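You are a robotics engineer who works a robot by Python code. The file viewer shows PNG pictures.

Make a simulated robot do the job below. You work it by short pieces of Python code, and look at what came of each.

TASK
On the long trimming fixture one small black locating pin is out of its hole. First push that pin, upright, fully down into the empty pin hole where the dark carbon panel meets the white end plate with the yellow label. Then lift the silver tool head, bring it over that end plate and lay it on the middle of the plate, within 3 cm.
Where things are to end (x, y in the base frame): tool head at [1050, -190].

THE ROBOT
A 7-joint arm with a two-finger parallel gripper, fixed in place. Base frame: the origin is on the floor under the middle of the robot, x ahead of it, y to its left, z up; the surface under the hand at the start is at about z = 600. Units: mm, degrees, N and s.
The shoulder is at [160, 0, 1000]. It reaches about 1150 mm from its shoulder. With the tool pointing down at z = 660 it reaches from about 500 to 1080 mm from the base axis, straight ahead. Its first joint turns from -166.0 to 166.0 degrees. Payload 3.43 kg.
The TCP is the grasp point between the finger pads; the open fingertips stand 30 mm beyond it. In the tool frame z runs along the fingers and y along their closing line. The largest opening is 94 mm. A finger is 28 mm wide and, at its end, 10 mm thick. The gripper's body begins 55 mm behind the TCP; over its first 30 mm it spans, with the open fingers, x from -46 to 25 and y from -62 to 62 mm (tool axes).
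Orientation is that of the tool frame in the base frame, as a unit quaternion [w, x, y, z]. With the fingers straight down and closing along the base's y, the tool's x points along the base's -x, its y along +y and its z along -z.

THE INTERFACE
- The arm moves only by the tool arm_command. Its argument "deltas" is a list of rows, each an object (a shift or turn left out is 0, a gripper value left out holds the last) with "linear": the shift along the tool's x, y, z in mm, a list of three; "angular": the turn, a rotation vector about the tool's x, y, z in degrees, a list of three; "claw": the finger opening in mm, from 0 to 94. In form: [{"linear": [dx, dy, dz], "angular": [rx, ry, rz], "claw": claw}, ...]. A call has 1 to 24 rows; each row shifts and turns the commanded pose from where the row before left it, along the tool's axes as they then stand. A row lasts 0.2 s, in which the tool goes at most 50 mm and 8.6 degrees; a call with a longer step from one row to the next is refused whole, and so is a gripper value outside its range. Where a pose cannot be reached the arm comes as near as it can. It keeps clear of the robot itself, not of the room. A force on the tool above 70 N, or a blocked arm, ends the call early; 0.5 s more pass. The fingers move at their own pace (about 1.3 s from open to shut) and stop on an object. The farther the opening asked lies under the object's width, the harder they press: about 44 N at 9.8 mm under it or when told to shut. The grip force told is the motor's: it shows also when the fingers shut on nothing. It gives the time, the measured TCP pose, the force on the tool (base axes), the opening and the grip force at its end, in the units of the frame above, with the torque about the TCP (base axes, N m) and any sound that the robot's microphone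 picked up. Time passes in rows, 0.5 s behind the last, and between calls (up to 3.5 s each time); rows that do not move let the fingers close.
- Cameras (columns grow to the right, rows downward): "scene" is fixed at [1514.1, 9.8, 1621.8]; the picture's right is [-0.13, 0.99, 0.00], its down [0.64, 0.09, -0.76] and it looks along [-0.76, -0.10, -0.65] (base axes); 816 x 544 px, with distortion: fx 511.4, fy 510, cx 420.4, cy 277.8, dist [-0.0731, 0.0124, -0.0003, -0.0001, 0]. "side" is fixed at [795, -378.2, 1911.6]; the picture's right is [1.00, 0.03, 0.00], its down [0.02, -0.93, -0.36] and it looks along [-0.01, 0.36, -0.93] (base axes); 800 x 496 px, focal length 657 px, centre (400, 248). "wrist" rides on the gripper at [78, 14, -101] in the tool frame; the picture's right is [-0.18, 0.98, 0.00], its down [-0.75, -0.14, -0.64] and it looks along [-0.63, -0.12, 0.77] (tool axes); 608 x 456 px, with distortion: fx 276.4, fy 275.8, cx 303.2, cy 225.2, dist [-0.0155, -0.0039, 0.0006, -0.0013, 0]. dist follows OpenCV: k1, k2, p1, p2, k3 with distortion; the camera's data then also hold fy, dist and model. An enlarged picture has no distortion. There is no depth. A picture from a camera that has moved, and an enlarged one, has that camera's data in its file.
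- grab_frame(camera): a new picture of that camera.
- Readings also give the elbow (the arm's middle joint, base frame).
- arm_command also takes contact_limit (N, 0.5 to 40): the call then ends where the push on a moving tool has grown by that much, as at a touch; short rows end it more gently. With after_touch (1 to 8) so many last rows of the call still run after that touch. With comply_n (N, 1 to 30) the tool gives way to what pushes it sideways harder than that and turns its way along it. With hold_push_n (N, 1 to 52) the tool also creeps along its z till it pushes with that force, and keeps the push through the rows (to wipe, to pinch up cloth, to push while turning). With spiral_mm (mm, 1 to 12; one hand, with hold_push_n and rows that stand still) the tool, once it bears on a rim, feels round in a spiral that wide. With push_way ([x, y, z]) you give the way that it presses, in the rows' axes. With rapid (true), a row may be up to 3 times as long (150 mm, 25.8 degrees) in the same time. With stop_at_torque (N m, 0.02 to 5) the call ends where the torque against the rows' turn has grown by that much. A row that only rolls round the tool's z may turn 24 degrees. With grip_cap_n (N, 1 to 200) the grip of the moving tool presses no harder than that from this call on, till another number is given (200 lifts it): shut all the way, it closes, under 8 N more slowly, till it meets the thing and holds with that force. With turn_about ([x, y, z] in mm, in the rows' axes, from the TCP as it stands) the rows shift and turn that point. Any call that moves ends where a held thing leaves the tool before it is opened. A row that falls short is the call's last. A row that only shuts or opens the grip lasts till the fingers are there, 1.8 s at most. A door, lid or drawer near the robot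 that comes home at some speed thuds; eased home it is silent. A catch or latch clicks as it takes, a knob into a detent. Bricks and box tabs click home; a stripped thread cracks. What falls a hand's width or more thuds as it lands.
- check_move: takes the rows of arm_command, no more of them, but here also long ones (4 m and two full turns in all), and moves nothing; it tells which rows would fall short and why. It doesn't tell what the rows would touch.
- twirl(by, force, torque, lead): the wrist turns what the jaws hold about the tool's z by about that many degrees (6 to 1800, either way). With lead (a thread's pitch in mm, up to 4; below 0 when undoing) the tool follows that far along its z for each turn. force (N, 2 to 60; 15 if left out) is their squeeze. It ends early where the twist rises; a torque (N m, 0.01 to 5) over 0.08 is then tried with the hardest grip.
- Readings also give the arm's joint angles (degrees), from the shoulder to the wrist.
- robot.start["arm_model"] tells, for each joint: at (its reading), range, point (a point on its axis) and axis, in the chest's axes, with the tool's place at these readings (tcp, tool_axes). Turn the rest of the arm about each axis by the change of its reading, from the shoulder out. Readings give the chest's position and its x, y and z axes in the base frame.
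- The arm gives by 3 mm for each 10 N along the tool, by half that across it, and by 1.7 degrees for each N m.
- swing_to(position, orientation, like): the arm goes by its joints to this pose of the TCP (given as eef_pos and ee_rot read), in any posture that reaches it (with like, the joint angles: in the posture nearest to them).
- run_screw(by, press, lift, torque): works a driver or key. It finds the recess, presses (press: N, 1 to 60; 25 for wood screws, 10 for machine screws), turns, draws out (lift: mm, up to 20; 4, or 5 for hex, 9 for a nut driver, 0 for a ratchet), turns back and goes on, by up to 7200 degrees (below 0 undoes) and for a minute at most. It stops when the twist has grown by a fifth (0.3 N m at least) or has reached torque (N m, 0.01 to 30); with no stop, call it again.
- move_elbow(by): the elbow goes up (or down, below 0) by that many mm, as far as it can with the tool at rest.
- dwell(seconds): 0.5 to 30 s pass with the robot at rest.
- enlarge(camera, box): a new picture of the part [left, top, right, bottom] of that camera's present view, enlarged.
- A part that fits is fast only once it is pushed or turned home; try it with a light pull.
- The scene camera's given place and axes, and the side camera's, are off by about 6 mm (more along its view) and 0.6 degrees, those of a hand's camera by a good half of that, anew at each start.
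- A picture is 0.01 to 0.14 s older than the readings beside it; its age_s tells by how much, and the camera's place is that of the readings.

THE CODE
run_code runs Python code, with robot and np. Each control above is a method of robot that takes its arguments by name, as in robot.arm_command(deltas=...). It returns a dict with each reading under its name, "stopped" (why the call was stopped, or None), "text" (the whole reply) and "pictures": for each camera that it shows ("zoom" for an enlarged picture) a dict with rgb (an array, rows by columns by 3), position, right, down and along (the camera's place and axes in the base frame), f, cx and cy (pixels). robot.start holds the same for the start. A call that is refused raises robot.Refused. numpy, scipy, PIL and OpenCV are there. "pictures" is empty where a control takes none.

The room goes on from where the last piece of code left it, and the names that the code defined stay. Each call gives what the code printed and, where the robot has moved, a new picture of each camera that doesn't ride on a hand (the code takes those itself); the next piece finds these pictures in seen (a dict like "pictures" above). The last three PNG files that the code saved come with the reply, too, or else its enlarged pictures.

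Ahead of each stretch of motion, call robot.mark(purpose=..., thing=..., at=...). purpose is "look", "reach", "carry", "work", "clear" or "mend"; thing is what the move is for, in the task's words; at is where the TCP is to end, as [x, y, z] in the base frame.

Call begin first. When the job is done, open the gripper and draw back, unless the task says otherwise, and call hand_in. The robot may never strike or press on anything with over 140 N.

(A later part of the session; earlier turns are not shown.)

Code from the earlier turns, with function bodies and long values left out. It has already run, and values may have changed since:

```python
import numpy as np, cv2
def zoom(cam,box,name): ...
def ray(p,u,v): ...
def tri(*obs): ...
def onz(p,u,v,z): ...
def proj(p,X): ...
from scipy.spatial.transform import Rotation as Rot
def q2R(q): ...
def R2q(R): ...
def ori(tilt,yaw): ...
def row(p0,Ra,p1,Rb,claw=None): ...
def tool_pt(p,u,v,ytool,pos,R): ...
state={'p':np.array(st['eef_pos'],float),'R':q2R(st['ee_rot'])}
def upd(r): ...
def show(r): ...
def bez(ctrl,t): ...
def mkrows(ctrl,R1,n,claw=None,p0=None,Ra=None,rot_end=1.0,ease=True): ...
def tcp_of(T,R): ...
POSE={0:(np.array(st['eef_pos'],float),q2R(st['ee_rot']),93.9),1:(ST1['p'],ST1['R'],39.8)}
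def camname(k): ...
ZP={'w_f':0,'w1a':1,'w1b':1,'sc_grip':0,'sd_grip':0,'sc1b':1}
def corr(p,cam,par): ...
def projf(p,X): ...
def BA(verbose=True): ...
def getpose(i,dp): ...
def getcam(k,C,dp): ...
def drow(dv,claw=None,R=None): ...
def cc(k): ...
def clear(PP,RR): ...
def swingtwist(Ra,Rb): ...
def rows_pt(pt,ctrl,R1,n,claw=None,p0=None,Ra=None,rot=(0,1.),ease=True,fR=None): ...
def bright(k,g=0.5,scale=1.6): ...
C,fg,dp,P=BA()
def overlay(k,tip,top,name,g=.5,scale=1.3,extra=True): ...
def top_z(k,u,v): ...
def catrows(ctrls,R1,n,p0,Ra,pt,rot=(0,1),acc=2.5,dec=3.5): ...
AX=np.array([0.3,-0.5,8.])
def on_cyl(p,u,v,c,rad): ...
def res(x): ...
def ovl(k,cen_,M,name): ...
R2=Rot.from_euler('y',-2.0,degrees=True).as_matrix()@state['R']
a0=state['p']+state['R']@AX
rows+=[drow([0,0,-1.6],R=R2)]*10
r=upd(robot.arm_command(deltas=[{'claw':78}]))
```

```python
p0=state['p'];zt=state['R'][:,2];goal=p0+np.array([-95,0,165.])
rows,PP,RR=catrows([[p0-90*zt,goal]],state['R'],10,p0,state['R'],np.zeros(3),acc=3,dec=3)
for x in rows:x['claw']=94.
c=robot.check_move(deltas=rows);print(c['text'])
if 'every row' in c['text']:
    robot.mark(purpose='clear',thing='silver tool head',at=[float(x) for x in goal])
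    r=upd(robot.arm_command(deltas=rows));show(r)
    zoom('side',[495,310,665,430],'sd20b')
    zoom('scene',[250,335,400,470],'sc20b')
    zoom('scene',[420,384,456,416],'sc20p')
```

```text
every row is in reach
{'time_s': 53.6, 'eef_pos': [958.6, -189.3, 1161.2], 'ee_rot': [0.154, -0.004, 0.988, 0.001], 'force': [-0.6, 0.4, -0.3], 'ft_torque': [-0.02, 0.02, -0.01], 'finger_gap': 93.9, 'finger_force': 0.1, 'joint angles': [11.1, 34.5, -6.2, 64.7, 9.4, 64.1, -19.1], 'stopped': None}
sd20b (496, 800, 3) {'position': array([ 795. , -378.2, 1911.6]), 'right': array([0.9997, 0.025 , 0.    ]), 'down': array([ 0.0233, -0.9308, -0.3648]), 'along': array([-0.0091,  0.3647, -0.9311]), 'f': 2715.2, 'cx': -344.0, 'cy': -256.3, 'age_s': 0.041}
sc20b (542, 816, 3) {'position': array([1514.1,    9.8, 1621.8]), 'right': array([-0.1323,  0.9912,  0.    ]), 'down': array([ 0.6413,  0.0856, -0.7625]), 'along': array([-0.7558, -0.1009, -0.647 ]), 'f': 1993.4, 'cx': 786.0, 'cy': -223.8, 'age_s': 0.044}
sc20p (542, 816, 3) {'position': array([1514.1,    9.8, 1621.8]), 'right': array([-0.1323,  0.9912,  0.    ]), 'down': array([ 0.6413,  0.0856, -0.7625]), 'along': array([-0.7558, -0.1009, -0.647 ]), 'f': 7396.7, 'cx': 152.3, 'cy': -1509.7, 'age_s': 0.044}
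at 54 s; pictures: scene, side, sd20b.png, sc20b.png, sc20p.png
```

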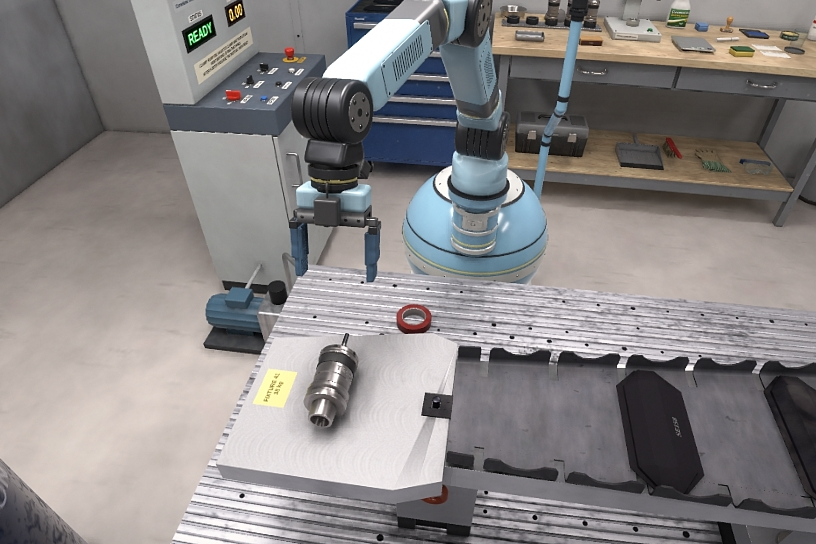

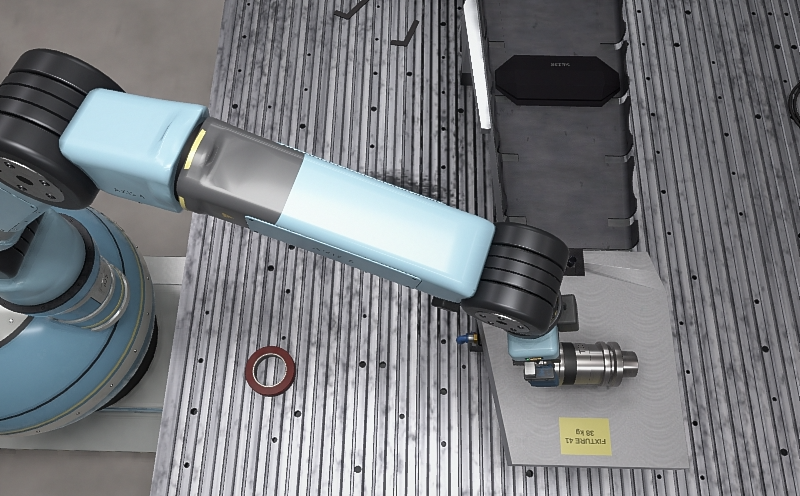

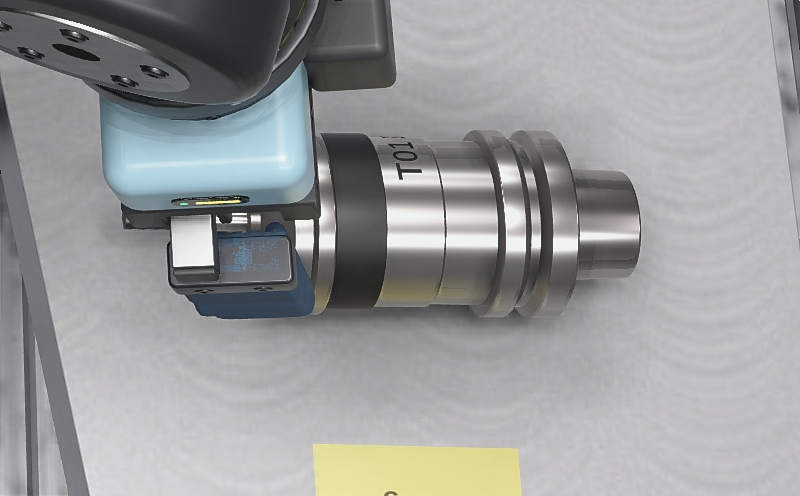

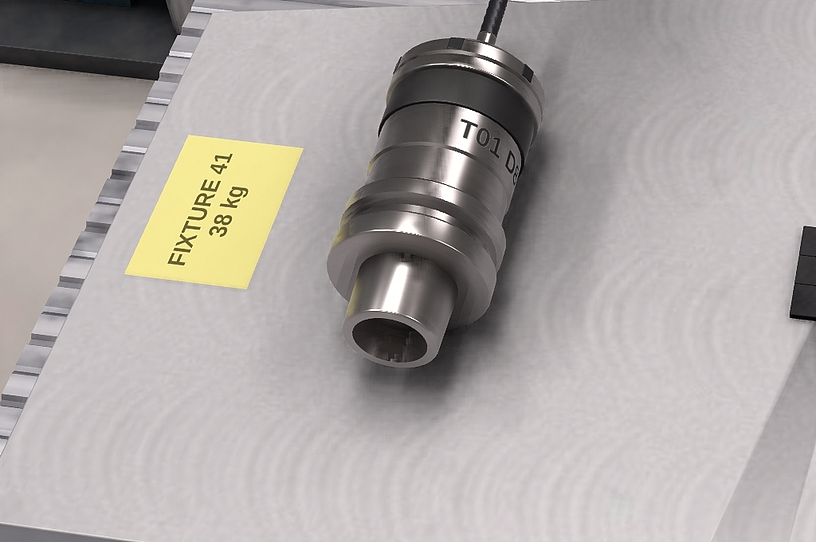

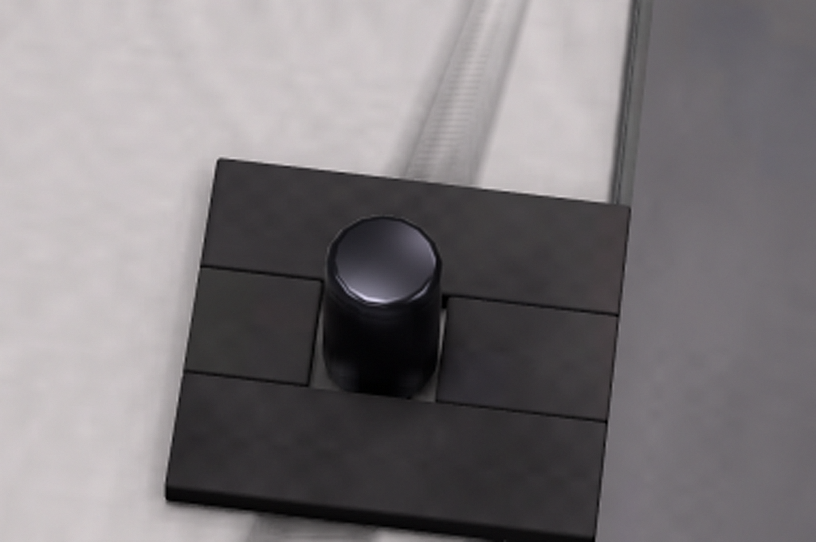

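```python
b=tri((cc('sd20b'),624,225),(cc('sc20b'),392,340));t=tri((cc('sd19b'),191,219),(cc('sc20b'),489,33));print(b,t)
u=(b[0]-t[0]);u/=np.linalg.norm(u)
print('balance point',(b[0]-71*u).round(1),'middle of whole length',(b[0]-85.5*u).round(1))
print('pin top',top_z('sc20p',384,260))
```

```text
(array([1123.7, -188.7,  990.6]), [0.5, 0.5]) (array([ 975.6, -190.1,  992.7]), [0.7, 0.7])
balance point [1052.7 -189.4  991.6] middle of whole length [1038.2 -189.5  991.8]
pin top [1052.7  -28.5  976.9]
at 54 s; pictures: none, as the robot has not moved
```

Request:
hand_in()

```text
Handed in.
```

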